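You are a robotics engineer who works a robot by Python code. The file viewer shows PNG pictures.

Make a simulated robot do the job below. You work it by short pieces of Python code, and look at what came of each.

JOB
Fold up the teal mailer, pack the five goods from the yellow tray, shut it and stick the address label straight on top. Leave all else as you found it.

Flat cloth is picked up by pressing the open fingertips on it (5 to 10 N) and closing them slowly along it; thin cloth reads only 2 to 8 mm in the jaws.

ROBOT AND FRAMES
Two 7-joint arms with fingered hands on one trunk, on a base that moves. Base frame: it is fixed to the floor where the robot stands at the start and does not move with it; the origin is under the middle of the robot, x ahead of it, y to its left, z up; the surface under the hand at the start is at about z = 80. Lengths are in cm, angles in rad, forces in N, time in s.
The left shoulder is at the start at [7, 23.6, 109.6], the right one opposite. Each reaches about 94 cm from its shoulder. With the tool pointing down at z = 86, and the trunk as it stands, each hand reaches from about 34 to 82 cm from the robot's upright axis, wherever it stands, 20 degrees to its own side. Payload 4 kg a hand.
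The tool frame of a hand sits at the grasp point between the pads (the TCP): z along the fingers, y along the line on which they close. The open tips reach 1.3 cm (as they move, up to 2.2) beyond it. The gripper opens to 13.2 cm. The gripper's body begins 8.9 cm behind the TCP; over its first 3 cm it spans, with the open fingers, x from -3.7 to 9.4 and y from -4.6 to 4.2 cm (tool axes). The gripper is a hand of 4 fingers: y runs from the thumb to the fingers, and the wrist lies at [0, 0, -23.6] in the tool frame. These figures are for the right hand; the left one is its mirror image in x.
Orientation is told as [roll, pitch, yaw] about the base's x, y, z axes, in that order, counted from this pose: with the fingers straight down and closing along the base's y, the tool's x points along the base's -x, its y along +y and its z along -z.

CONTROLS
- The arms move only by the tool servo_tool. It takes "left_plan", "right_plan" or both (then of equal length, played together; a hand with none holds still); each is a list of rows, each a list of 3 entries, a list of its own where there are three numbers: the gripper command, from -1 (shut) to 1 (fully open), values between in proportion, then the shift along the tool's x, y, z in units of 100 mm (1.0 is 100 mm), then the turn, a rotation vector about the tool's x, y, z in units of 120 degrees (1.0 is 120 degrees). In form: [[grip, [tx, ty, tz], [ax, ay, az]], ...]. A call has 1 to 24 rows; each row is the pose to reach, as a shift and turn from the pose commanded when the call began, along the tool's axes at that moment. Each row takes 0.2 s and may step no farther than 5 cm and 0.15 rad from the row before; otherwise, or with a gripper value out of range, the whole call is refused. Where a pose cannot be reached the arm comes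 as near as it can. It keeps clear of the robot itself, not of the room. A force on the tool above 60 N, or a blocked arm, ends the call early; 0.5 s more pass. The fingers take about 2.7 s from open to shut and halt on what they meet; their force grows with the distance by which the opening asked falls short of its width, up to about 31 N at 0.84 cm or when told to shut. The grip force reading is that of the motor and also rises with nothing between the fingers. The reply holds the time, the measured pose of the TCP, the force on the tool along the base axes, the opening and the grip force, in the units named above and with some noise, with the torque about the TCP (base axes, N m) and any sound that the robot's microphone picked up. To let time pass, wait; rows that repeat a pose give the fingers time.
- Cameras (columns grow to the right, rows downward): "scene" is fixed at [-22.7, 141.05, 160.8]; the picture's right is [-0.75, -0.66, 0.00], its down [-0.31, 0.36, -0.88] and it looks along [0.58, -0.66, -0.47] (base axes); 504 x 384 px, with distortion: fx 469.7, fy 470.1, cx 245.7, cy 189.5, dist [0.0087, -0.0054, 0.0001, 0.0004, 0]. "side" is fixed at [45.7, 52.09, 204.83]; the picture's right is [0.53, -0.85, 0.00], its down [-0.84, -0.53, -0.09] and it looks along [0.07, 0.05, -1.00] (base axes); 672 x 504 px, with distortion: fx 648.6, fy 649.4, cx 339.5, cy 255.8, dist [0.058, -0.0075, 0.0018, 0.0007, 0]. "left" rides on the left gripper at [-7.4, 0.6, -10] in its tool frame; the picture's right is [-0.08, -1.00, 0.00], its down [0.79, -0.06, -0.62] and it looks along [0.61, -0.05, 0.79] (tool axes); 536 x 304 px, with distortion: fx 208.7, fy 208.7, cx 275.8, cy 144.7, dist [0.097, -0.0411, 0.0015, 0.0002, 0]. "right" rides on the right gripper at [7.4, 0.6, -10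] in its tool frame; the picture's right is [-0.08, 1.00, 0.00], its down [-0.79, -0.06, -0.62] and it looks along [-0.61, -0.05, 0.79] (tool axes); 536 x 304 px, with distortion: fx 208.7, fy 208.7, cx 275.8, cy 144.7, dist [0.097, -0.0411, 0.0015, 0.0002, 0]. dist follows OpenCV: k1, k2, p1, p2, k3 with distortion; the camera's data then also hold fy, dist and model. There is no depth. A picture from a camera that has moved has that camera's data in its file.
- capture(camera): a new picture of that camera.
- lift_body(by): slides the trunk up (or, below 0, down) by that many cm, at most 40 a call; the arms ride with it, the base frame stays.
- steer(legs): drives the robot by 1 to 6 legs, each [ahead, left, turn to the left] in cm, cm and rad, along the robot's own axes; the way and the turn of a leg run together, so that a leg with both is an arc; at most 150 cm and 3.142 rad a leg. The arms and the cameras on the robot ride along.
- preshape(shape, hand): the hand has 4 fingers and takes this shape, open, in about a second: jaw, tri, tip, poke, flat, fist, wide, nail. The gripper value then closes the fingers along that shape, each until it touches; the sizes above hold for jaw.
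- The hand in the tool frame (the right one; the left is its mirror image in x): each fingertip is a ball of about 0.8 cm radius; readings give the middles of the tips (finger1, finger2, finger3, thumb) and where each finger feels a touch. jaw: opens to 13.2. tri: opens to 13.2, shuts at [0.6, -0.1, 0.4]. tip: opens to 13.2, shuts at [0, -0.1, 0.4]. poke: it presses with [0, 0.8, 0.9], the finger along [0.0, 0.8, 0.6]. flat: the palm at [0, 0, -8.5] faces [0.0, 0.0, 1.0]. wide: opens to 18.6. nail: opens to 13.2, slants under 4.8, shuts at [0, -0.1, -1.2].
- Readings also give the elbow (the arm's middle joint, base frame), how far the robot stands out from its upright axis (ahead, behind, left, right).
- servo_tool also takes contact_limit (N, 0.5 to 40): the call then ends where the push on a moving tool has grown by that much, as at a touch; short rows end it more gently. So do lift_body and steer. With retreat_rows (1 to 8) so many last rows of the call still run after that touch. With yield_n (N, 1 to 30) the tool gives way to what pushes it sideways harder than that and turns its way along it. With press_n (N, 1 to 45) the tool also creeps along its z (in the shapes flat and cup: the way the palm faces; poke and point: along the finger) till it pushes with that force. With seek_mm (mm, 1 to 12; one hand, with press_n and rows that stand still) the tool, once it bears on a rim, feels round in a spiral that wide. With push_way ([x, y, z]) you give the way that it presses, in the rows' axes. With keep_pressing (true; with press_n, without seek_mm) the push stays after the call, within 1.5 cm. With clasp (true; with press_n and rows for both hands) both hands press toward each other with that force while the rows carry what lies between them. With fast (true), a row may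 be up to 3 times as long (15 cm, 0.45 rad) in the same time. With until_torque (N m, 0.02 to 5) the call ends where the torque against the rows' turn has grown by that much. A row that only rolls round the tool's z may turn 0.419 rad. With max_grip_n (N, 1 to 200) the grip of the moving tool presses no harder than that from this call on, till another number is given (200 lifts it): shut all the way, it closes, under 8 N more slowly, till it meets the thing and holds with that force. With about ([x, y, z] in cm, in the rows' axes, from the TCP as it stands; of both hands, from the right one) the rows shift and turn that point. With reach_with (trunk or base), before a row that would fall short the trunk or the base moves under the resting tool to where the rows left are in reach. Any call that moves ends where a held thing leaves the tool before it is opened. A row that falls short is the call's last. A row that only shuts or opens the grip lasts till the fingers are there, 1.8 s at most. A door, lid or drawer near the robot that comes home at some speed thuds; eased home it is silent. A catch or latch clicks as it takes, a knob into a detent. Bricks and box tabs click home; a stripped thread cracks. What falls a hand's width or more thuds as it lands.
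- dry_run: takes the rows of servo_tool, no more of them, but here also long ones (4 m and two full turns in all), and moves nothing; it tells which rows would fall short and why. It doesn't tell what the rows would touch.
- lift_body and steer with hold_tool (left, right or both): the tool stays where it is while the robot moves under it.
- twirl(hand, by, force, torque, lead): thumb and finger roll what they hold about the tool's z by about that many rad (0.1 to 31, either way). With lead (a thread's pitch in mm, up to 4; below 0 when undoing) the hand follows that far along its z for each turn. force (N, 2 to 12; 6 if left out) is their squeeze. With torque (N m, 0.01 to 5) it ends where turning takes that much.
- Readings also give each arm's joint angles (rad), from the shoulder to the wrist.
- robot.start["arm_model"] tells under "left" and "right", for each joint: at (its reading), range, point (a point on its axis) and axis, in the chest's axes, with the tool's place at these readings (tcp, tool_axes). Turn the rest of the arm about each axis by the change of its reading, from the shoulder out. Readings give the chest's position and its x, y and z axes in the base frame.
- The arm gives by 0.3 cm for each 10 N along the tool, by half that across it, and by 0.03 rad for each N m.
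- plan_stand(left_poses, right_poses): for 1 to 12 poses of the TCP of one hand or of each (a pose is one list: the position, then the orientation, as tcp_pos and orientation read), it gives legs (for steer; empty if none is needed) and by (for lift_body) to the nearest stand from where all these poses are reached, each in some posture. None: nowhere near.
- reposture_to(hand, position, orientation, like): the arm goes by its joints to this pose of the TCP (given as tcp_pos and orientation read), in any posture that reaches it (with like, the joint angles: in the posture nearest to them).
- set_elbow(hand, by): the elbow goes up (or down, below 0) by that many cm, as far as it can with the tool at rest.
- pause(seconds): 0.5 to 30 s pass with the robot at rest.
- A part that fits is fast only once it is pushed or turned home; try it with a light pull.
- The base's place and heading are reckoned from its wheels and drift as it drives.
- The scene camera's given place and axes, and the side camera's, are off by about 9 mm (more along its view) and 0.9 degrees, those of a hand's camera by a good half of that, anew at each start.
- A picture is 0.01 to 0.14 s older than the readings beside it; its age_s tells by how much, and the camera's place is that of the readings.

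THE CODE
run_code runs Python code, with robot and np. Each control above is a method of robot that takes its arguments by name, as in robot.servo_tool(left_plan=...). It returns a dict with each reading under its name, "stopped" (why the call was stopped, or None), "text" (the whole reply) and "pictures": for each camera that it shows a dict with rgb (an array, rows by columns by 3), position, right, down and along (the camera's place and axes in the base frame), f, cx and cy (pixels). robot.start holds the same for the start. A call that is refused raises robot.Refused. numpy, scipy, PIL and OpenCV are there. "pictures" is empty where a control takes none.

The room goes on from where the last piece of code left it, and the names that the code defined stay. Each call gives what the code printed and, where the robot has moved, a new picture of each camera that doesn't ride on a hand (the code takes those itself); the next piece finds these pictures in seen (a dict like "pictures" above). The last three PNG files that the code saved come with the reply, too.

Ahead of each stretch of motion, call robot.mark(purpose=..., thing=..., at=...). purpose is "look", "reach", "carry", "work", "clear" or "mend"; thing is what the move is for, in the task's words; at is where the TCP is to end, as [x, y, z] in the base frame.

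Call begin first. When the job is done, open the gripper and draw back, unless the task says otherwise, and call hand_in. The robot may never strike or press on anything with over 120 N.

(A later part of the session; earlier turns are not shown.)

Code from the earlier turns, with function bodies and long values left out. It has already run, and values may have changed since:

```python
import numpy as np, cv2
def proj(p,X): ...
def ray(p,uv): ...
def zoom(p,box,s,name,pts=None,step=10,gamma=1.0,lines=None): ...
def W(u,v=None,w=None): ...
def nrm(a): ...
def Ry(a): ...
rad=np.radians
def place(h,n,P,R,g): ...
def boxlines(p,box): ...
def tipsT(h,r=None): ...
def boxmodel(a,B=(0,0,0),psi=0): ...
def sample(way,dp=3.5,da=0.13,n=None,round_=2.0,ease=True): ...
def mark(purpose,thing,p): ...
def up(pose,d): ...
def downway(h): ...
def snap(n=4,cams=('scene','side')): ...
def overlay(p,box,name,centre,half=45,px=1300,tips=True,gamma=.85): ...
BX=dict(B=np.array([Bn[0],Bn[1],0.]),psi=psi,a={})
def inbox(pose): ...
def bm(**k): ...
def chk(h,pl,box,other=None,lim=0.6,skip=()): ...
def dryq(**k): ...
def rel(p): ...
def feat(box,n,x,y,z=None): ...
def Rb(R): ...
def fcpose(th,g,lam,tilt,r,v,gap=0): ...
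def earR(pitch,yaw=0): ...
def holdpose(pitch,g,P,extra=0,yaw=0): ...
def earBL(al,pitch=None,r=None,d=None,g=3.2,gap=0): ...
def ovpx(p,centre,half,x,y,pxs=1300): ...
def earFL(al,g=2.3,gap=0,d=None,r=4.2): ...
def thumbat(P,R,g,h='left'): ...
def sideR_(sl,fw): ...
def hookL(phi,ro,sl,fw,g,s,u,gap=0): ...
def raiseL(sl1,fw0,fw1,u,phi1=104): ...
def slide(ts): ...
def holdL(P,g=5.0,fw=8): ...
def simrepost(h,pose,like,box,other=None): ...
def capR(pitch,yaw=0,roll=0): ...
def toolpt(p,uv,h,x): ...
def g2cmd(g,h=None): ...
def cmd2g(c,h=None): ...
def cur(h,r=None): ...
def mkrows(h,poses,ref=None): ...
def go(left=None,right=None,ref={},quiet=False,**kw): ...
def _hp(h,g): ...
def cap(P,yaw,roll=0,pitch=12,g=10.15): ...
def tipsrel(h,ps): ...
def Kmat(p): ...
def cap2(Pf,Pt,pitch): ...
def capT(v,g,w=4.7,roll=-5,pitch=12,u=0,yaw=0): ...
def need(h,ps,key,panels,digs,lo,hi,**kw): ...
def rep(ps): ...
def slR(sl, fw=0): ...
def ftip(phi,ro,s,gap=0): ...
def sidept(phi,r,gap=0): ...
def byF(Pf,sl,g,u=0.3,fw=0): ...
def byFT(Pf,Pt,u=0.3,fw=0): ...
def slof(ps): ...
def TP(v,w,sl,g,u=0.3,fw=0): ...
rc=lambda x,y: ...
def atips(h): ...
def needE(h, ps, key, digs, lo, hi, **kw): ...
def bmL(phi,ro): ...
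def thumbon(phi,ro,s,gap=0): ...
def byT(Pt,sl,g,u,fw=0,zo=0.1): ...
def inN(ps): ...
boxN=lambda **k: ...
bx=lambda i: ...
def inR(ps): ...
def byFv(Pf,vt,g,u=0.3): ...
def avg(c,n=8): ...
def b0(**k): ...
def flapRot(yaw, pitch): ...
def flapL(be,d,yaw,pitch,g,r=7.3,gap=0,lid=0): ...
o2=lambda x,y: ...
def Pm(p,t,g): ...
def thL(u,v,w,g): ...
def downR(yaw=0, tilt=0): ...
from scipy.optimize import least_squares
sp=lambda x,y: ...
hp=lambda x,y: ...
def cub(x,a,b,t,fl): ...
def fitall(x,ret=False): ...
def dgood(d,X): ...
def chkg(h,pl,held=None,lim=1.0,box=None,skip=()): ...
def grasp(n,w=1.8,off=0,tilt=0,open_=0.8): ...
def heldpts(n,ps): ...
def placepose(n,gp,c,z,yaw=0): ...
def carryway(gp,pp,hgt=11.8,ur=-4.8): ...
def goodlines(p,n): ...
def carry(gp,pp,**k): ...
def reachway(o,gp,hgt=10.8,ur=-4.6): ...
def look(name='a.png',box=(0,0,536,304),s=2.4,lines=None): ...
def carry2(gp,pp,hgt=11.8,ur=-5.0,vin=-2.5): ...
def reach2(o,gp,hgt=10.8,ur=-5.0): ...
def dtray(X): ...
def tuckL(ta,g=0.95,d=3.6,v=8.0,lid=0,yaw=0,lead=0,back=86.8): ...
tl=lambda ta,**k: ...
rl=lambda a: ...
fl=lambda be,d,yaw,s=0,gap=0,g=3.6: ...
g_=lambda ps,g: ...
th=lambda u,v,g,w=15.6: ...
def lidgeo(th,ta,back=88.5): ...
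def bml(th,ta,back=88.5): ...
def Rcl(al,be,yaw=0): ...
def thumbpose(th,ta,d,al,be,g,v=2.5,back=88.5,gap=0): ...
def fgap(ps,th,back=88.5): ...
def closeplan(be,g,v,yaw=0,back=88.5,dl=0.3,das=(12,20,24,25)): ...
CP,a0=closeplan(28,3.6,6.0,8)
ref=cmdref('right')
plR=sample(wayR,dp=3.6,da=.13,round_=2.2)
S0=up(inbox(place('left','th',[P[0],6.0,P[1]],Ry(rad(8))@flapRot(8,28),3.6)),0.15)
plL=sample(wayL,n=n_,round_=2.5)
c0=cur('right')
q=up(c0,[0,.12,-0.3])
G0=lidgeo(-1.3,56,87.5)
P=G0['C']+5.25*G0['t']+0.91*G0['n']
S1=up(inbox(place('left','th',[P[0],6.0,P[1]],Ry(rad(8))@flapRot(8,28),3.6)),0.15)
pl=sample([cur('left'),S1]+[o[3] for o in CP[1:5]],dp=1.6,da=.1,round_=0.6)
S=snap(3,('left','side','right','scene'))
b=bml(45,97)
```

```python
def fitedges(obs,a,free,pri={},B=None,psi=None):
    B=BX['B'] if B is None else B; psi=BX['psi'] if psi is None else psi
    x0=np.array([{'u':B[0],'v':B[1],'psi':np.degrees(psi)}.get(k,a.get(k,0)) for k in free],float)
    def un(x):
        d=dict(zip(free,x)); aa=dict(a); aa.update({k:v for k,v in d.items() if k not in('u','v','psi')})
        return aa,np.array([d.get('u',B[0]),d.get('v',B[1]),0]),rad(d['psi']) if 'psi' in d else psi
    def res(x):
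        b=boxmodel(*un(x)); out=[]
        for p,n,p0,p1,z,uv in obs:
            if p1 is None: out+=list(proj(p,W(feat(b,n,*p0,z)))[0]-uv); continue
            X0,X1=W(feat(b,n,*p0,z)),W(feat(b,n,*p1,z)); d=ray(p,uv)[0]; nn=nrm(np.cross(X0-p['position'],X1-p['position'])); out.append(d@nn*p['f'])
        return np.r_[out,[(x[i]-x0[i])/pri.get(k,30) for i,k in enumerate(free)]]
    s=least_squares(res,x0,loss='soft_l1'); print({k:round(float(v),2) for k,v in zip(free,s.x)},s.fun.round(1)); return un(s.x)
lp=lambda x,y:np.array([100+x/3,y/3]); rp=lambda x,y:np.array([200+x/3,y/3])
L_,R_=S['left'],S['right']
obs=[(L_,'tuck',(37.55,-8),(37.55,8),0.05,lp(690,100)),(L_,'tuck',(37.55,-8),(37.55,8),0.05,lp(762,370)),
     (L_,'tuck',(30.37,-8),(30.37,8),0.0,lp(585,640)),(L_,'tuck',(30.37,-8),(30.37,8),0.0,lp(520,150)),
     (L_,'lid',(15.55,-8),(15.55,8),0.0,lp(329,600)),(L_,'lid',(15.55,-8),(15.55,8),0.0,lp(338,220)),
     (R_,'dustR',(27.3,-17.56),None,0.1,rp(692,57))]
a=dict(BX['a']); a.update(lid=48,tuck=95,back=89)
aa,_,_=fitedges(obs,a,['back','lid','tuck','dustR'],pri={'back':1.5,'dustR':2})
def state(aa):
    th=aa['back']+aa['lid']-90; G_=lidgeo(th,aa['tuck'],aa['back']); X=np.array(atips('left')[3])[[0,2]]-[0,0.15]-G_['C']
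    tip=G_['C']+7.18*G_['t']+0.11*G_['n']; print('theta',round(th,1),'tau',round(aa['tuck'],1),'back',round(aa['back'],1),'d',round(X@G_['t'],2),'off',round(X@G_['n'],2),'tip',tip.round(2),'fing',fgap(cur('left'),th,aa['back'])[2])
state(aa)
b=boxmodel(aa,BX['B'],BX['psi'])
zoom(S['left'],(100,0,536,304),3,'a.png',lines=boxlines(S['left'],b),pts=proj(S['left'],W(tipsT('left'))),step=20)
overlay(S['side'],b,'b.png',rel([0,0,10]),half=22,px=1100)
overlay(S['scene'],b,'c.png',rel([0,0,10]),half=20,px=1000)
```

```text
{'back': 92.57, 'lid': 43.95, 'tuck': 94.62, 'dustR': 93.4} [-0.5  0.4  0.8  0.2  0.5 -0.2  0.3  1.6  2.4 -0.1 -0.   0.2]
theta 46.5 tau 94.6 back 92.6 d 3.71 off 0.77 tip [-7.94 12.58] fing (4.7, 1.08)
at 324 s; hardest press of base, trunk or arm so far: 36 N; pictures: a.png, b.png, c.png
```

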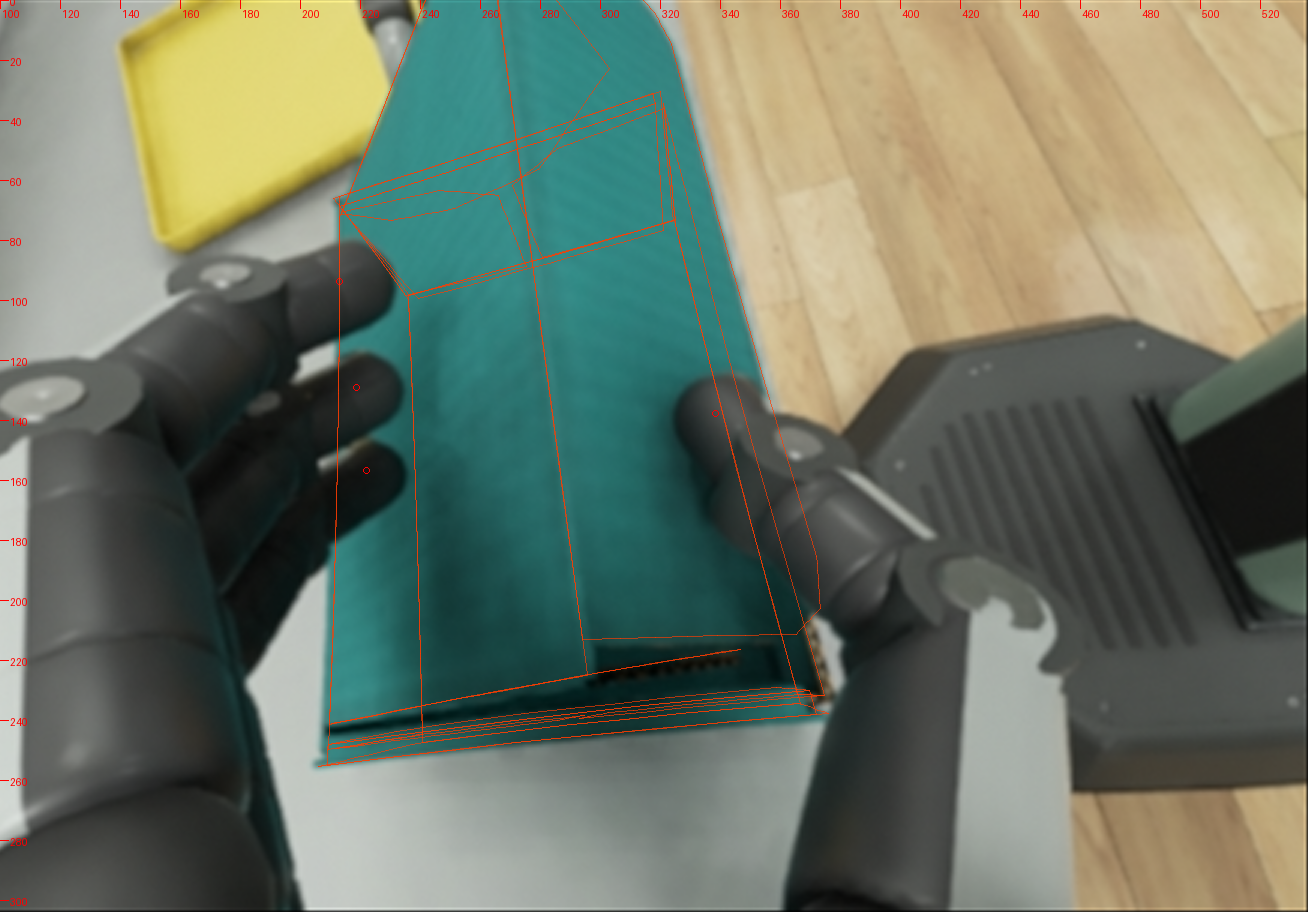

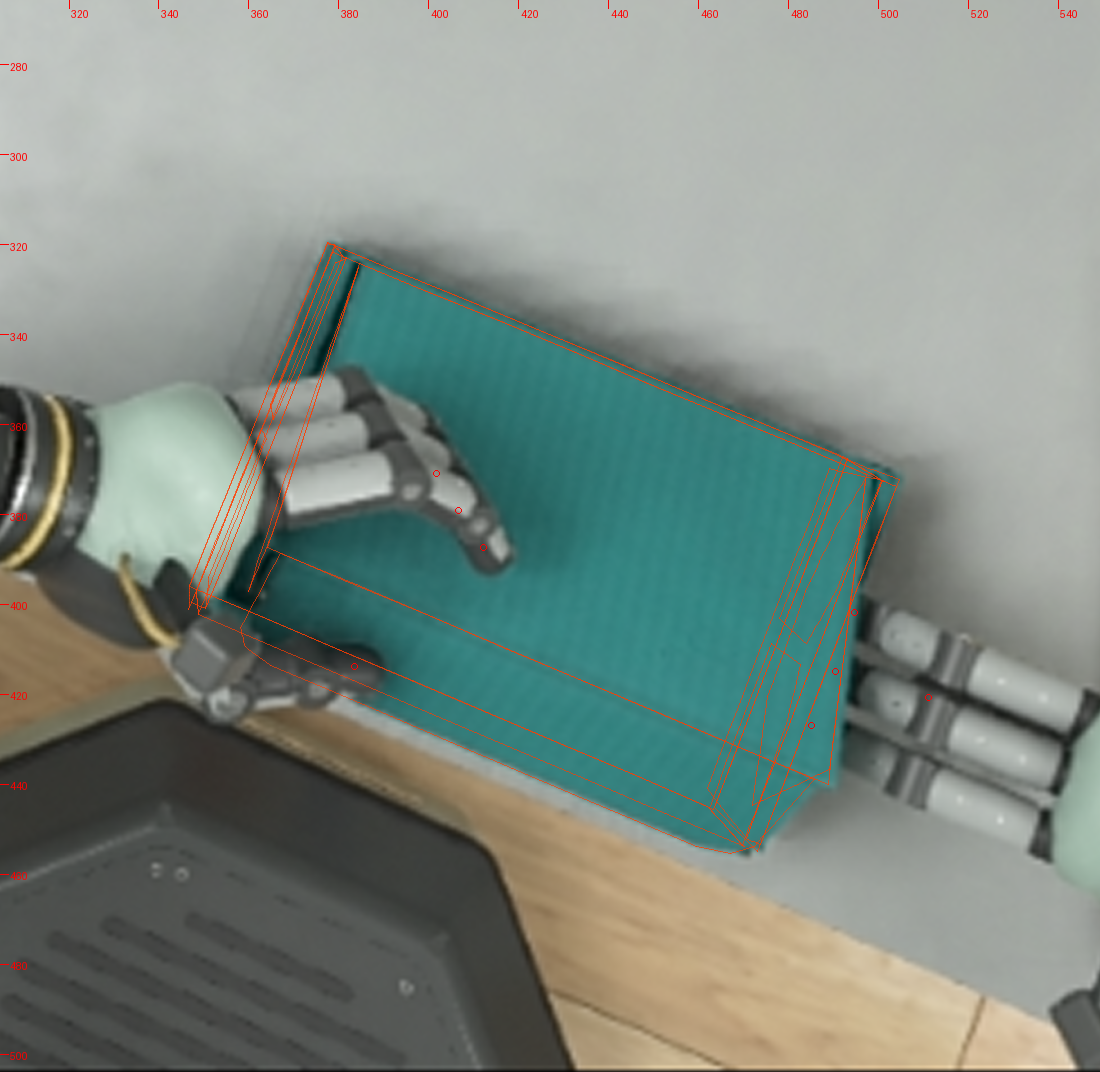

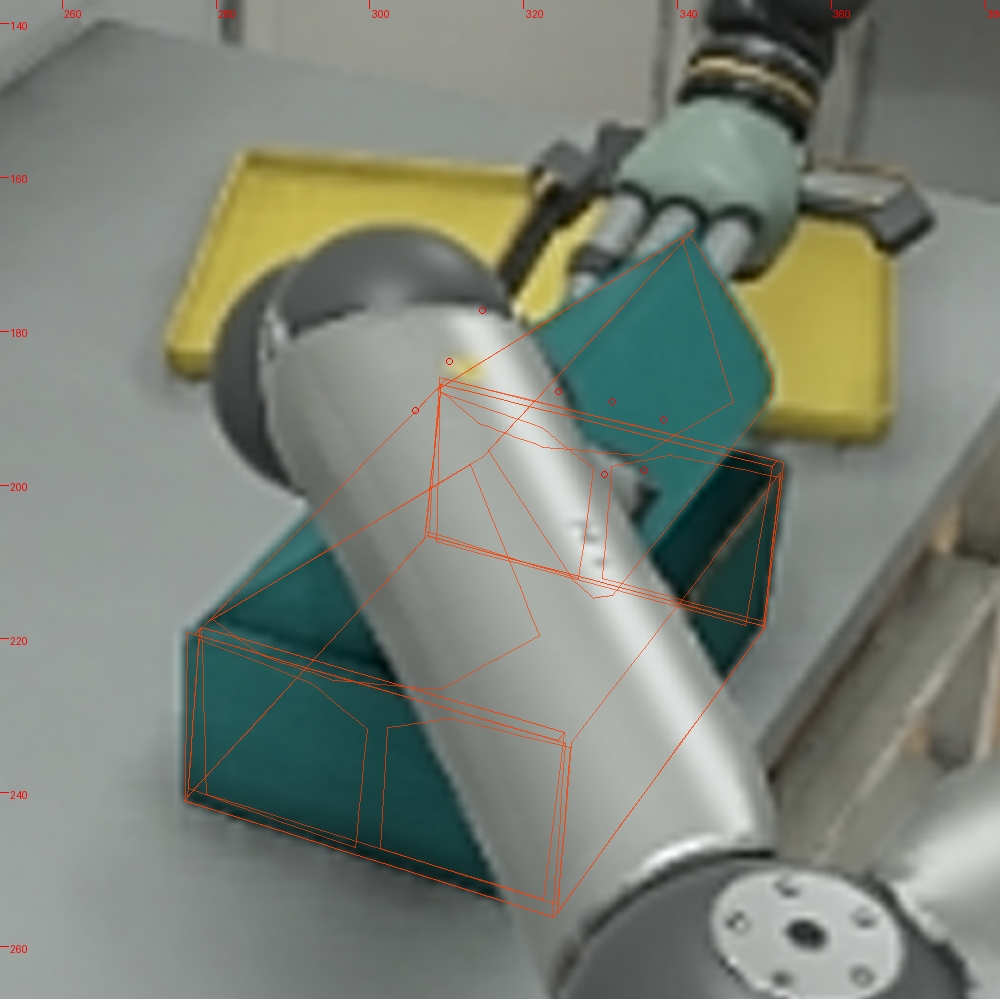

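```python
Rr=lambda al: Ry(-rad(al))@flapRot(8,28)
def tp(th,ta,d,al,back=90.5,off=0.85,v=6.0):
    G_=lidgeo(th,ta,back); P=G_['C']+d*G_['t']+off*G_['n']
    return up(inbox(place('left','th',[P[0],v,P[1]],Rr(al),3.6)),0.15)
def alfor(th,ta,d,gap,back=90.5):
    als=np.arange(-10,55,.25); gs=np.array([fgap(tp(th,ta,d,a,back),th,back)[2][1] for a in als]); return als[np.where(gs>=gap)[0][0]]
K2=[(53,102,3.55,.7),(59,108,3.4,.45),(65,108,3.3,.25),(70,108,3.25,0.0)]
KP=[tp(th,ta,d,alfor(th,ta,d,gp_)) for th,ta,d,gp_ in K2]
for k,p in zip(K2,KP): print(k,alfor(*k),tipsrel('left',p),fgap(p,k[0],90.5)[2])
chk('left',KP,lambda i:bml(*K2[i][:2],90.5),lim=0.9,skip=(('thT','tuck'),('foT','lid')))
pl=sample([cur('left')]+KP[:2],dp=1.2,da=.1,round_=0.6)
r=go(left=pl,contact_limit=10); print(atips('left'),tipsrel('left',pl[-1]))
S=snap(3,('left','side','right','scene'))
b=bml(59,108,90.5)
zoom(S['left'],(100,0,536,304),3,'a.png',lines=boxlines(S['left'],b),pts=proj(S['left'],W(tipsT('left'))),step=20)
overlay(S['side'],b,'b.png',rel([0,0,10]),half=22,px=1100)
zoom(S['right'],(200,0,536,304),3,'c.png',lines=boxlines(S['right'],b),pts=proj(S['right'],W(tipsT('right'))),step=20)
```

```text
(53, 102, 3.55, 0.7) 21.25 {'fc': [-0.5, 3.8, 18.6], 'fm': [0.4, 4.9, 16.7], 'fo': [1.3, 6.0, 14.9], 'th': [-6.4, 6.0, 14.1]} (5.6, 0.7)
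(59, 108, 3.4, 0.45) 23.5 {'fc': [-0.8, 3.8, 17.2], 'fm': [0.1, 4.9, 15.4], 'fo': [1.1, 6.0, 13.6], 'th': [-6.6, 6.0, 12.6]} (6.3, 0.47)
(65, 108, 3.3, 0.25) 26.75 {'fc': [-1.5, 3.8, 16.1], 'fm': [-0.4, 4.9, 14.4], 'fo': [0.6, 6.0, 12.7], 'th': [-7.0, 6.0, 11.2]} (6.5, 0.27)
(70, 108, 3.25, 0.0) 29.0 {'fc': [-1.9, 3.8, 15.1], 'fm': [-0.8, 4.9, 13.4], 'fo': [0.3, 6.0, 11.7], 'th': [-7.2, 6.0, 9.9]} (6.7, 0.01)
left 4 rows; near: [(0.3, 0, 'th', 'tuck'), (0.6, 3, 'fo', 'lid')]
t 326.1 stopped: None
  left T [ -9.83 -22.14  14.18] z [ 0.07 -0.88 -0.48] F [-4.7  0.   2.7] open 5.6 gf 0.0 q [ 1.28  1.31 -1.24  2.22 -0.66  0.45  2.37] elb [-34.  25.  28.]
  right T [ -6.43 -42.87   6.02] z [ 0.01  0.75 -0.66] F [-0.7  0.1 19.4] open 6.35 gf 0.0 q [ 1.8   1.02 -1.95  1.96 -0.62  0.52  1.08] elb [-30. -83.  34.]
  > left_touch: [-, -, -, [0.39, -3.12, 0.54]]
  > right_touch: [[2.42, 3.78, 1.17], [0.05, 3.82, 1.04], [-2.3, 3.62, 1.02], -]
  > left joints allow a turn about the tool's z of: [5.411, -0.524]
  > hardest press of base, trunk or arm so far: 36 N
  > stops so far: 1
[[-1.03, 3.81, 17.17], [-0.17, 4.85, 15.33], [0.74, 5.85, 13.54], [-6.85, 5.89, 12.53]] {'fc': [-0.8, 3.8, 17.2], 'fm': [0.1, 4.9, 15.4], 'fo': [1.1, 6.0, 13.6], 'th': [-6.6, 6.0, 12.6]}
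at 326 s; hardest press of base, trunk or arm so far: 36 N; pictures: scene, side, a.png, b.png, c.png
```

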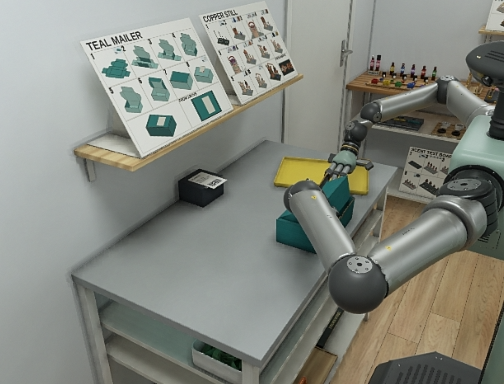

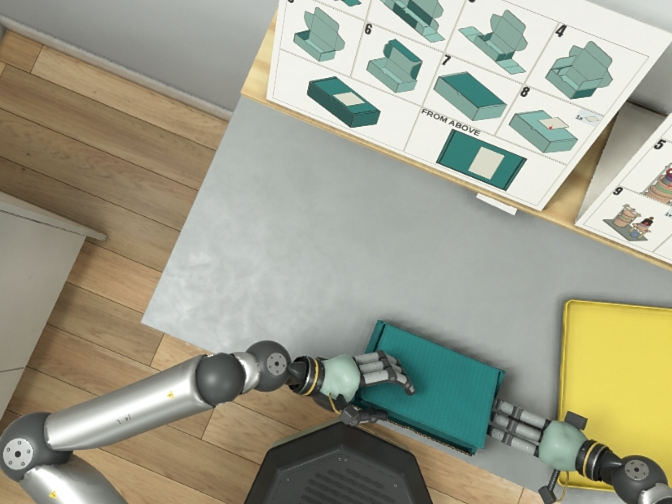

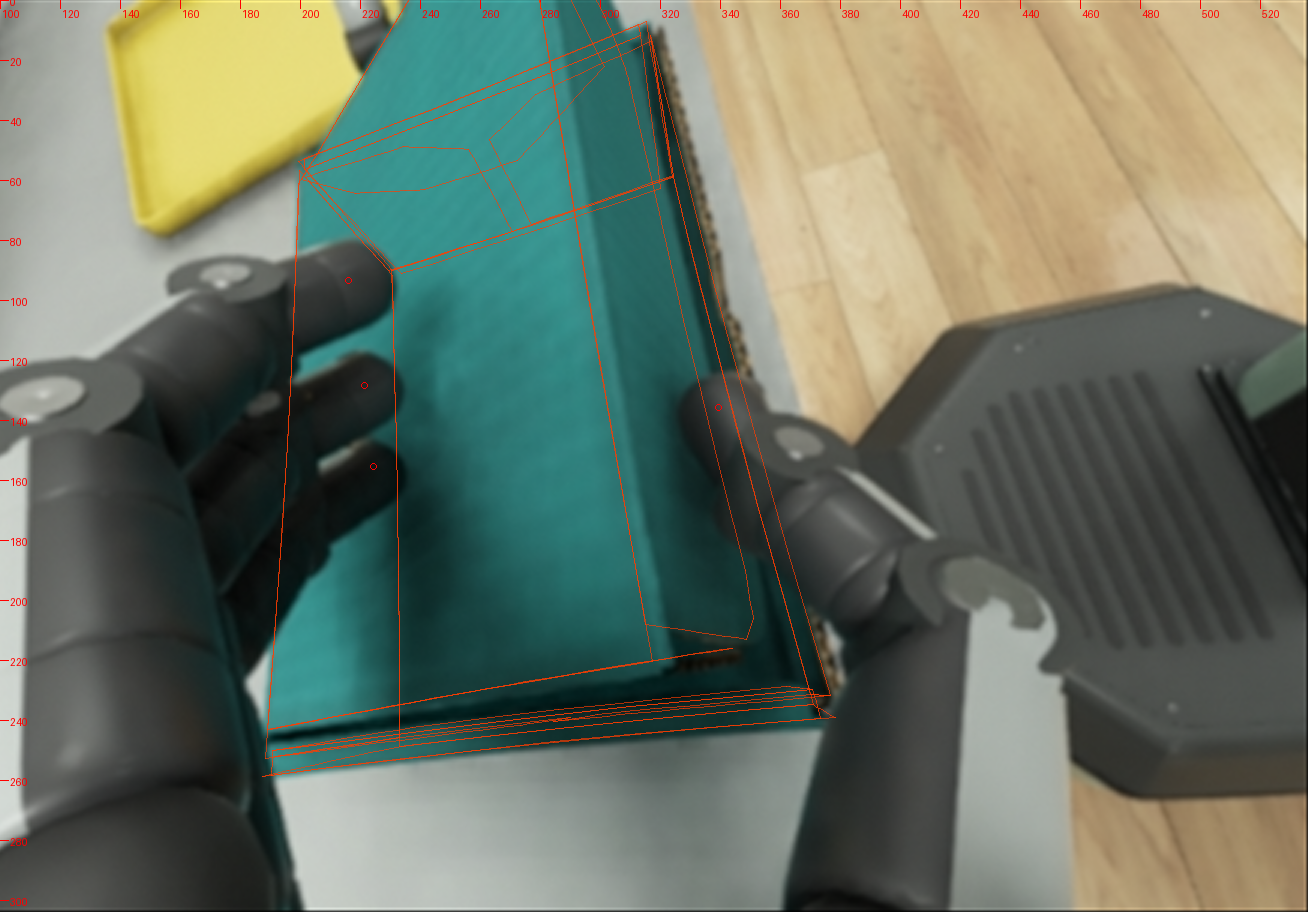

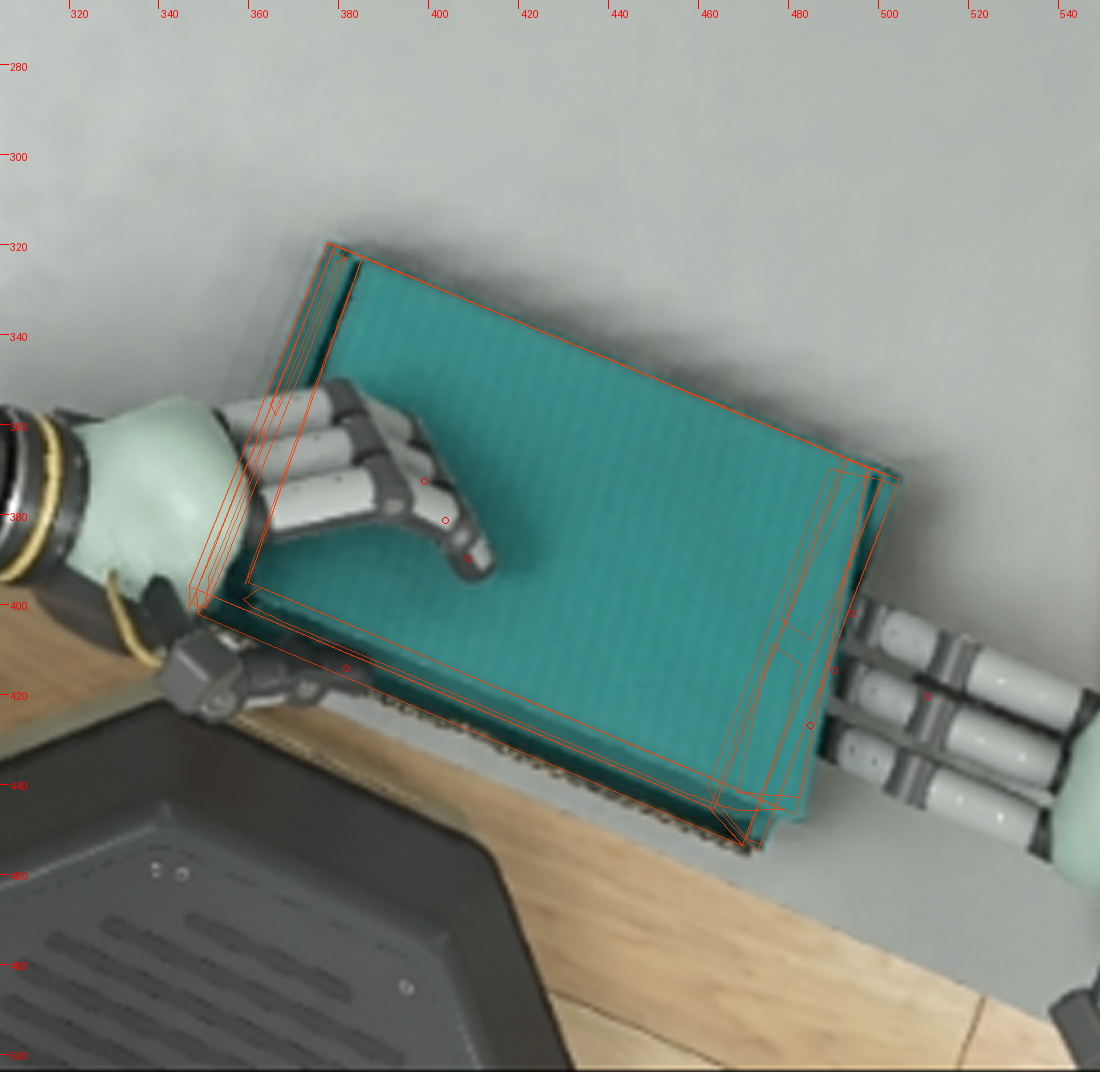

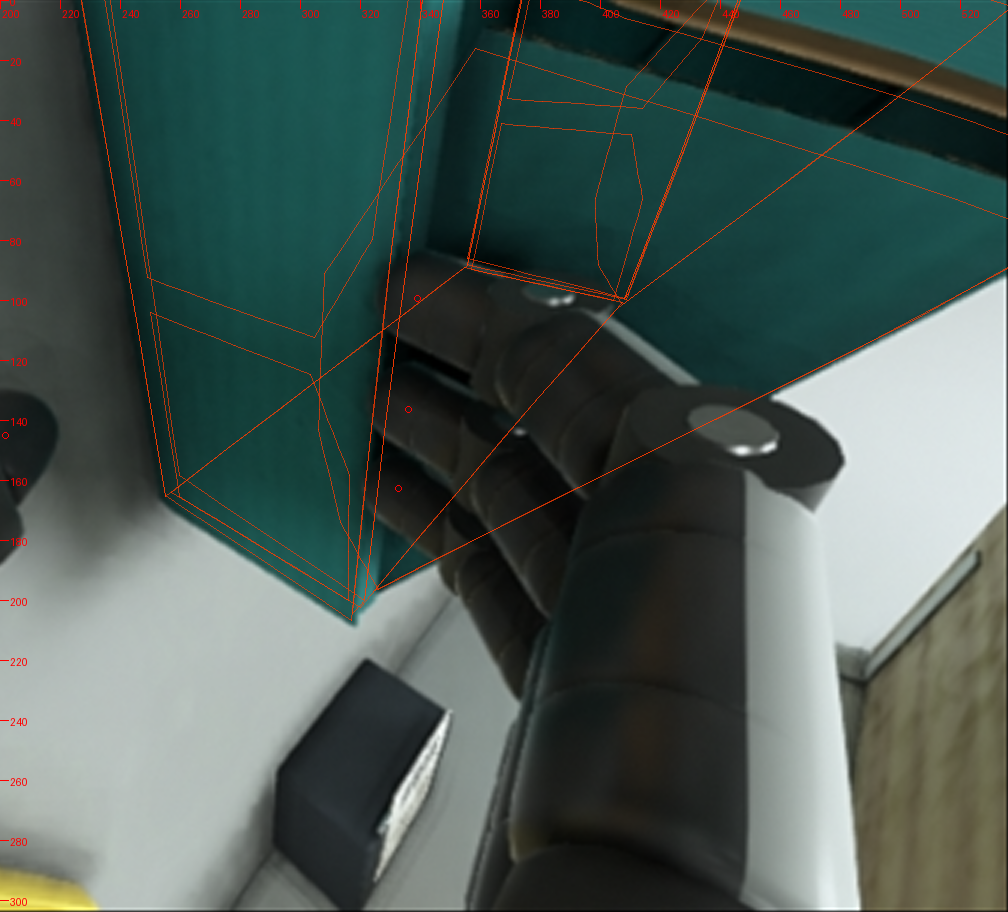

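```python
def fpz(th,al,a0=6.6,back=90.5,v=6.0,off=0.88):
    G_=lidgeo(th,90,back); P=G_['C']-a0*G_['l']+off*G_['nl']
    return up(inbox(place('left','fo',[P[0],v,P[1]],Rr(al),3.6)),0.15)
HK=[(73,100,20),(77,96,12),(81,93,8)]
HPs=[fpz(th,al) for th,ta,al in HK]
chk('left',HPs,lambda i:bml(*HK[i][:2],90.5),lim=1.2,skip=(('foT','lid'),))
for p in HPs: print(tipsrel('left',p))
pl=sample([KP[1],KP[2],KP[3]]+HPs,dp=1.2,da=.1,round_=0.4)
mark('work','lid of the teal mailer',pl[-1][0])
r=go(left=pl,ref={'left':KP[1]},contact_limit=14); print(atips('left'))
S=snap(3,('left','side','right','scene'))
b=bml(81,93,90.5)
zoom(S['left'],(100,0,536,304),3,'a.png',lines=boxlines(S['left'],b),pts=proj(S['left'],W(tipsT('left'))),step=20)
overlay(S['side'],None,'b.png',rel([0,0,10]),half=22,px=1100)
zoom(S['right'],(200,0,536,304),3,'c.png',lines=boxlines(S['right'],b),pts=proj(S['right'],W(tipsT('right'))),step=20)
```

```text
left 3 rows; near: [(0.1, 0, 'thT', 'tuck'), (0.2, 1, 'thT', 'lid'), (0.4, 0, 'th', 'tuck'), (0.5, 1, 'fo', 'lid'), (0.5, 1, 'th', 'lid')]
{'fc': [-1.6, 3.9, 15.0], 'fm': [-0.8, 4.9, 13.2], 'fo': [0.1, 6.0, 11.3], 'th': [-7.6, 6.0, 10.7]}
{'fc': [-1.3, 3.9, 14.7], 'fm': [-0.7, 4.9, 12.7], 'fo': [-0.1, 6.0, 10.8], 'th': [-7.9, 6.0, 11.2]}
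{'fc': [-1.2, 3.9, 14.2], 'fm': [-0.7, 4.9, 12.2], 'fo': [-0.3, 6.0, 10.2], 'th': [-8.0, 6.0, 11.2]}
t 328.4 stopped: None
  left T [-10.31 -21.99  11.85] z [-0.05 -0.88 -0.48] F [0.7 0.2 3.1] open 5.45 gf 0.0 q [ 1.25  1.25 -1.24  2.13 -0.74  0.56  2.5 ] elb [-32.  24.  26.]
  right T [ -6.41 -42.86   6.02] z [ 0.01  0.75 -0.67] F [-2.6 -0.3 20.3] open 6.32 gf 0.0 q [ 1.8   1.02 -1.95  1.96 -0.62  0.52  1.08] elb [-30. -83.  34.]
  > left_touch: [-, -, [2.84, 3.78, 1.5], [0.59, -3.05, 0.65]]
  > right_touch: [[2.52, 3.9, 1.19], [-0.1, 3.75, 1.0], [-2.27, 3.53, 1.0], -]
  > left joints allow a turn about the tool's z of: [5.585, -0.524]
  > hardest press of base, trunk or arm so far: 36 N
  > stops so far: 1
[[-0.83, 3.96, 14.13], [-0.47, 5.0, 12.13], [0.15, 5.88, 10.18], [-7.46, 6.06, 11.16]]
at 328 s; hardest press of base, trunk or arm so far: 36 N; pictures: scene, side, a.png, b.png, c.png
```

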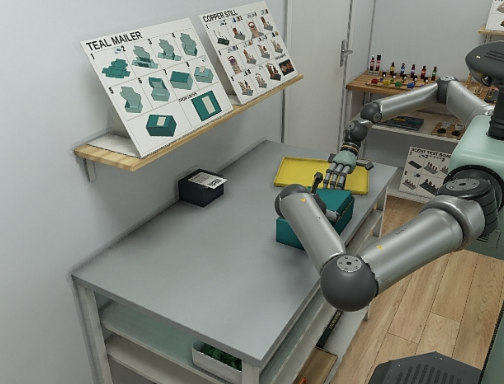

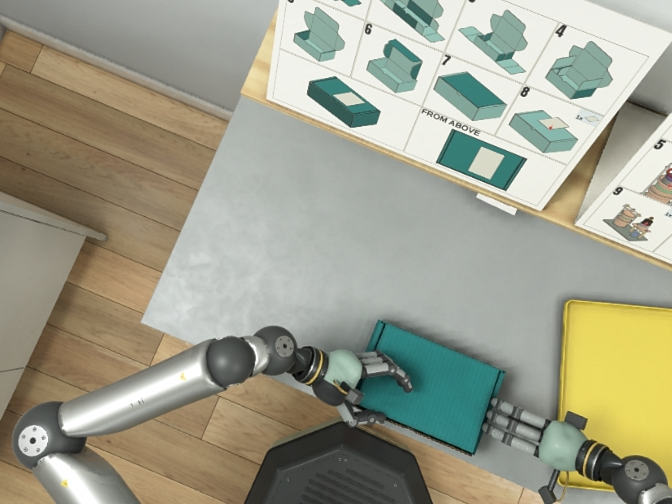

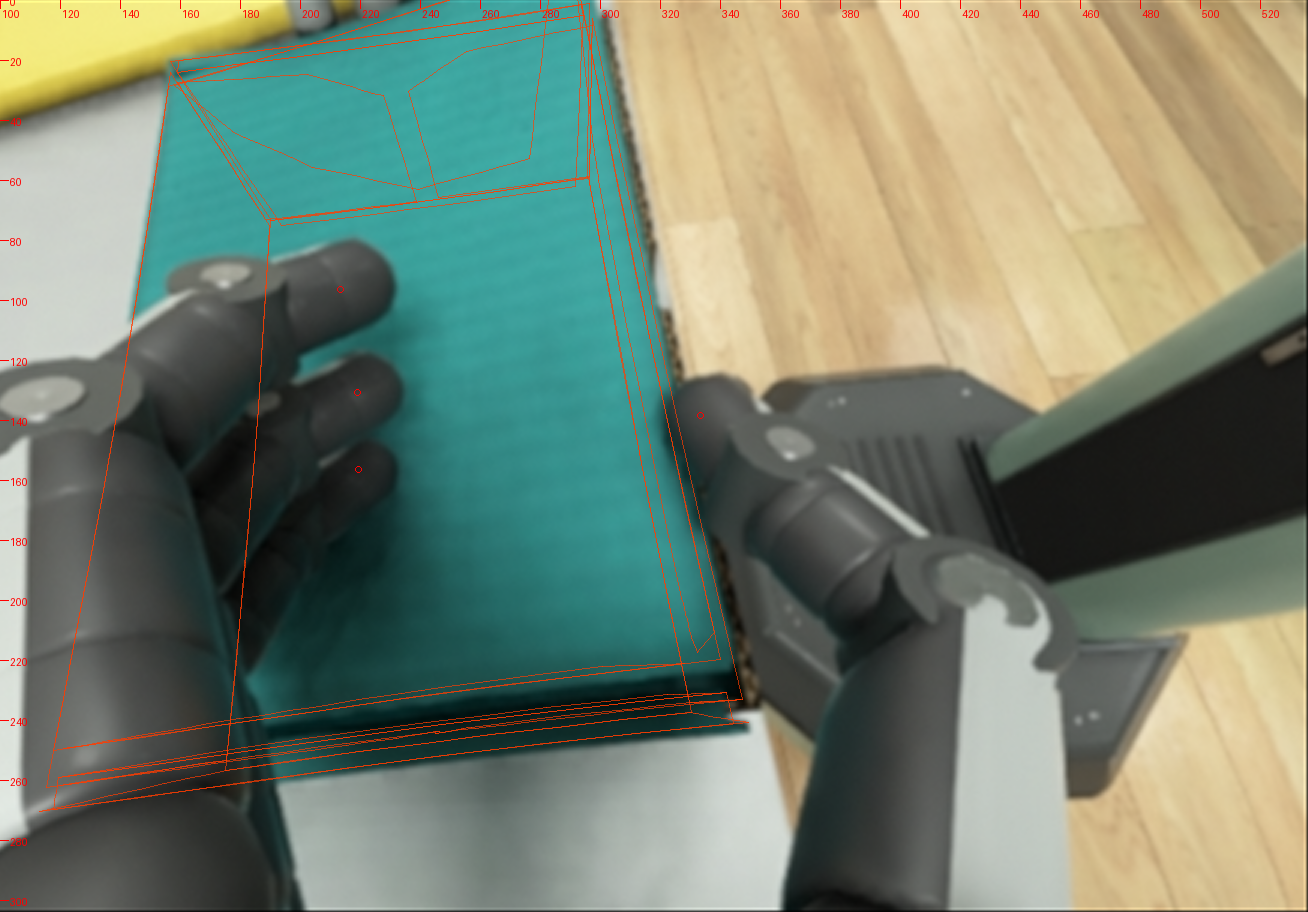

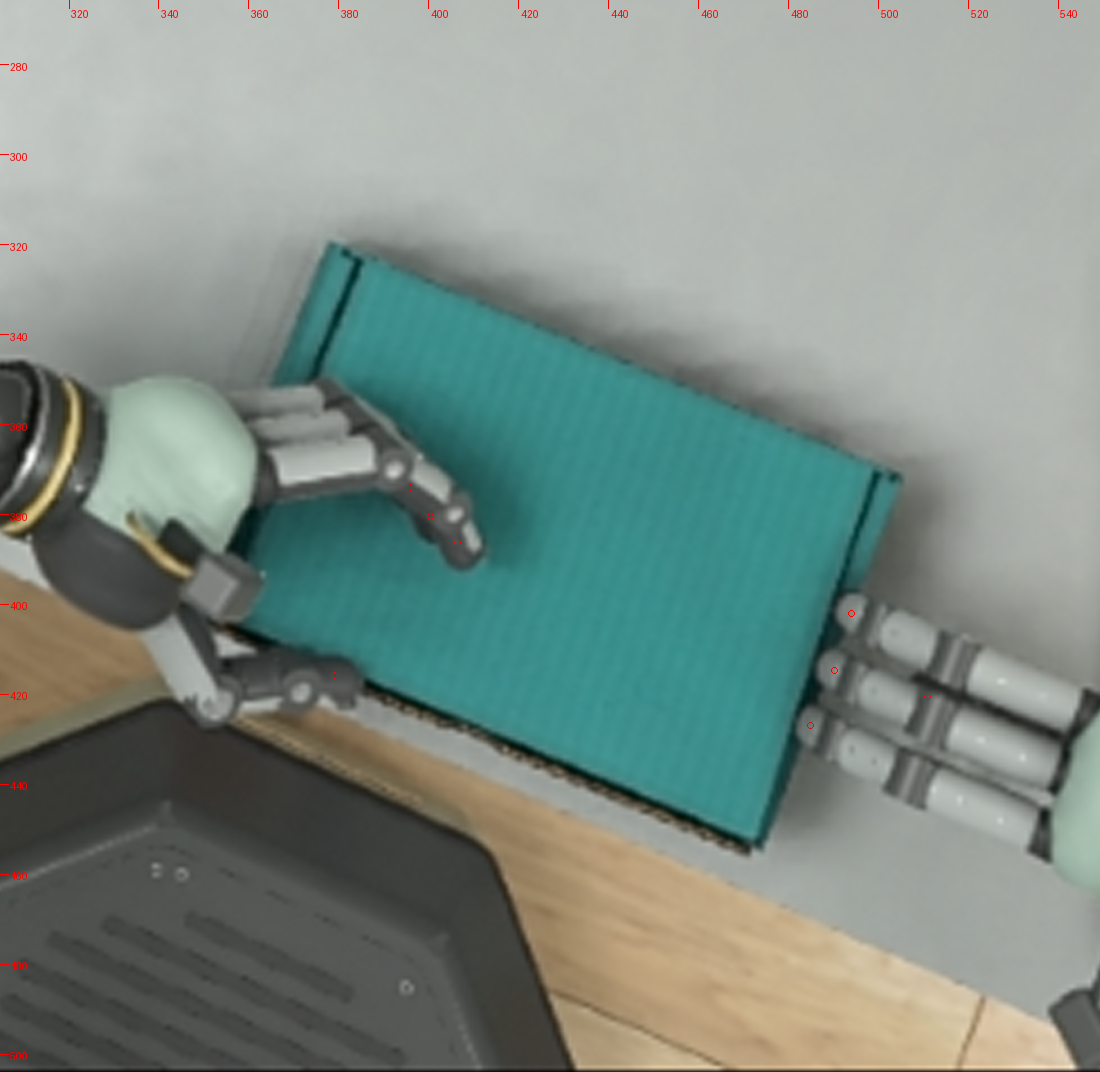

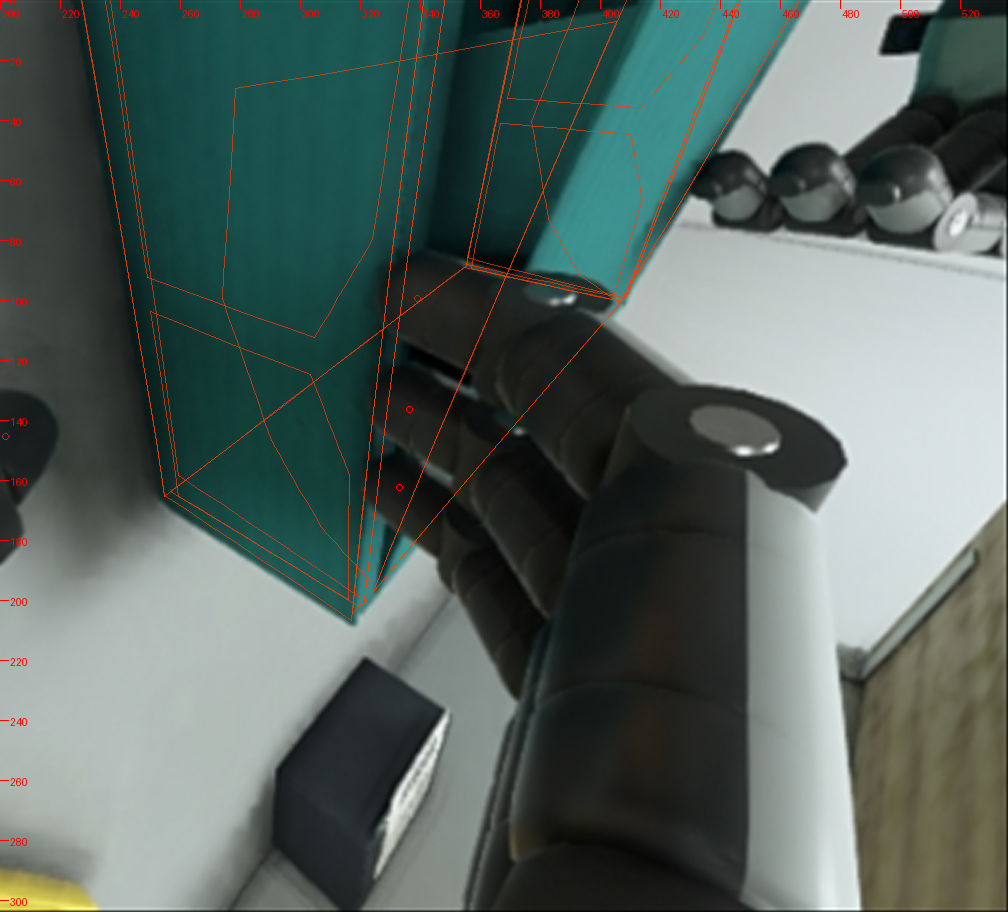

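```python
c0=cur('left')
pl=[up(c0,[-.03*k,0,-dz]) for k,dz in enumerate((0.4,0.8,1.1,1.4,1.65,1.85))]
mark('work','lid of the teal mailer',pl[-1][0])
r=go(left=pl,contact_limit=9); print(atips('left'))
S=snap(3,('left','side','right','scene'))
b=bml(90,88,90)
zoom(S['left'],(100,0,536,304),3,'a.png',lines=boxlines(S['left'],b),pts=proj(S['left'],W(tipsT('left'))),step=20)
overlay(S['side'],None,'b.png',rel([0,0,10]),half=22,px=1100)
zoom(S['right'],(200,0,536,304),3,'c.png',lines=boxlines(S['right'],b),pts=proj(S['right'],W(tipsT('right'))),step=20)
```

```text
t 330.4 stopped: stopped in row 6 (left hand): the force on the tool changed by as much as was asked; the commanded pose now lies on the row's line, as far along as the tool got
  left T [-10.66 -21.9   10.28] z [-0.05 -0.87 -0.48] F [-1.3  1.2  4.1] open 5.51 gf 0.0 q [ 1.28  1.25 -1.32  2.13 -0.7   0.56  2.48] elb [-32.  24.  26.]
  right T [ -6.42 -42.89   6.02] z [ 0.01  0.75 -0.67] F [-1.1 -0.  20.9] open 6.33 gf 0.1 q [ 1.8   1.02 -1.95  1.97 -0.62  0.52  1.08] elb [-30. -83.  33.]
  > left_touch: [-, -, [2.78, 3.4, 1.4], -]
  > right_touch: [[2.36, 3.85, 1.14], [0.04, 3.72, 0.95], [-2.31, 3.74, 0.96], -]
  > left joints allow a turn about the tool's z of: [5.411, -0.524]
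  > hardest press of base, trunk or arm so far: 36 N
  > stops so far: 1
  > stopped in row 6 (left hand): the force on the tool changed by as much as was asked; the commanded pose now lies on the row's line, as far along as the tool got
[[-1.2, 4.02, 12.57], [-0.83, 5.07, 10.58], [-0.45, 6.09, 8.6], [-7.9, 6.22, 9.54]]
at 330 s; hardest press of base, trunk or arm so far: 36 N; pictures: scene, side, a.png, b.png, c.png
```

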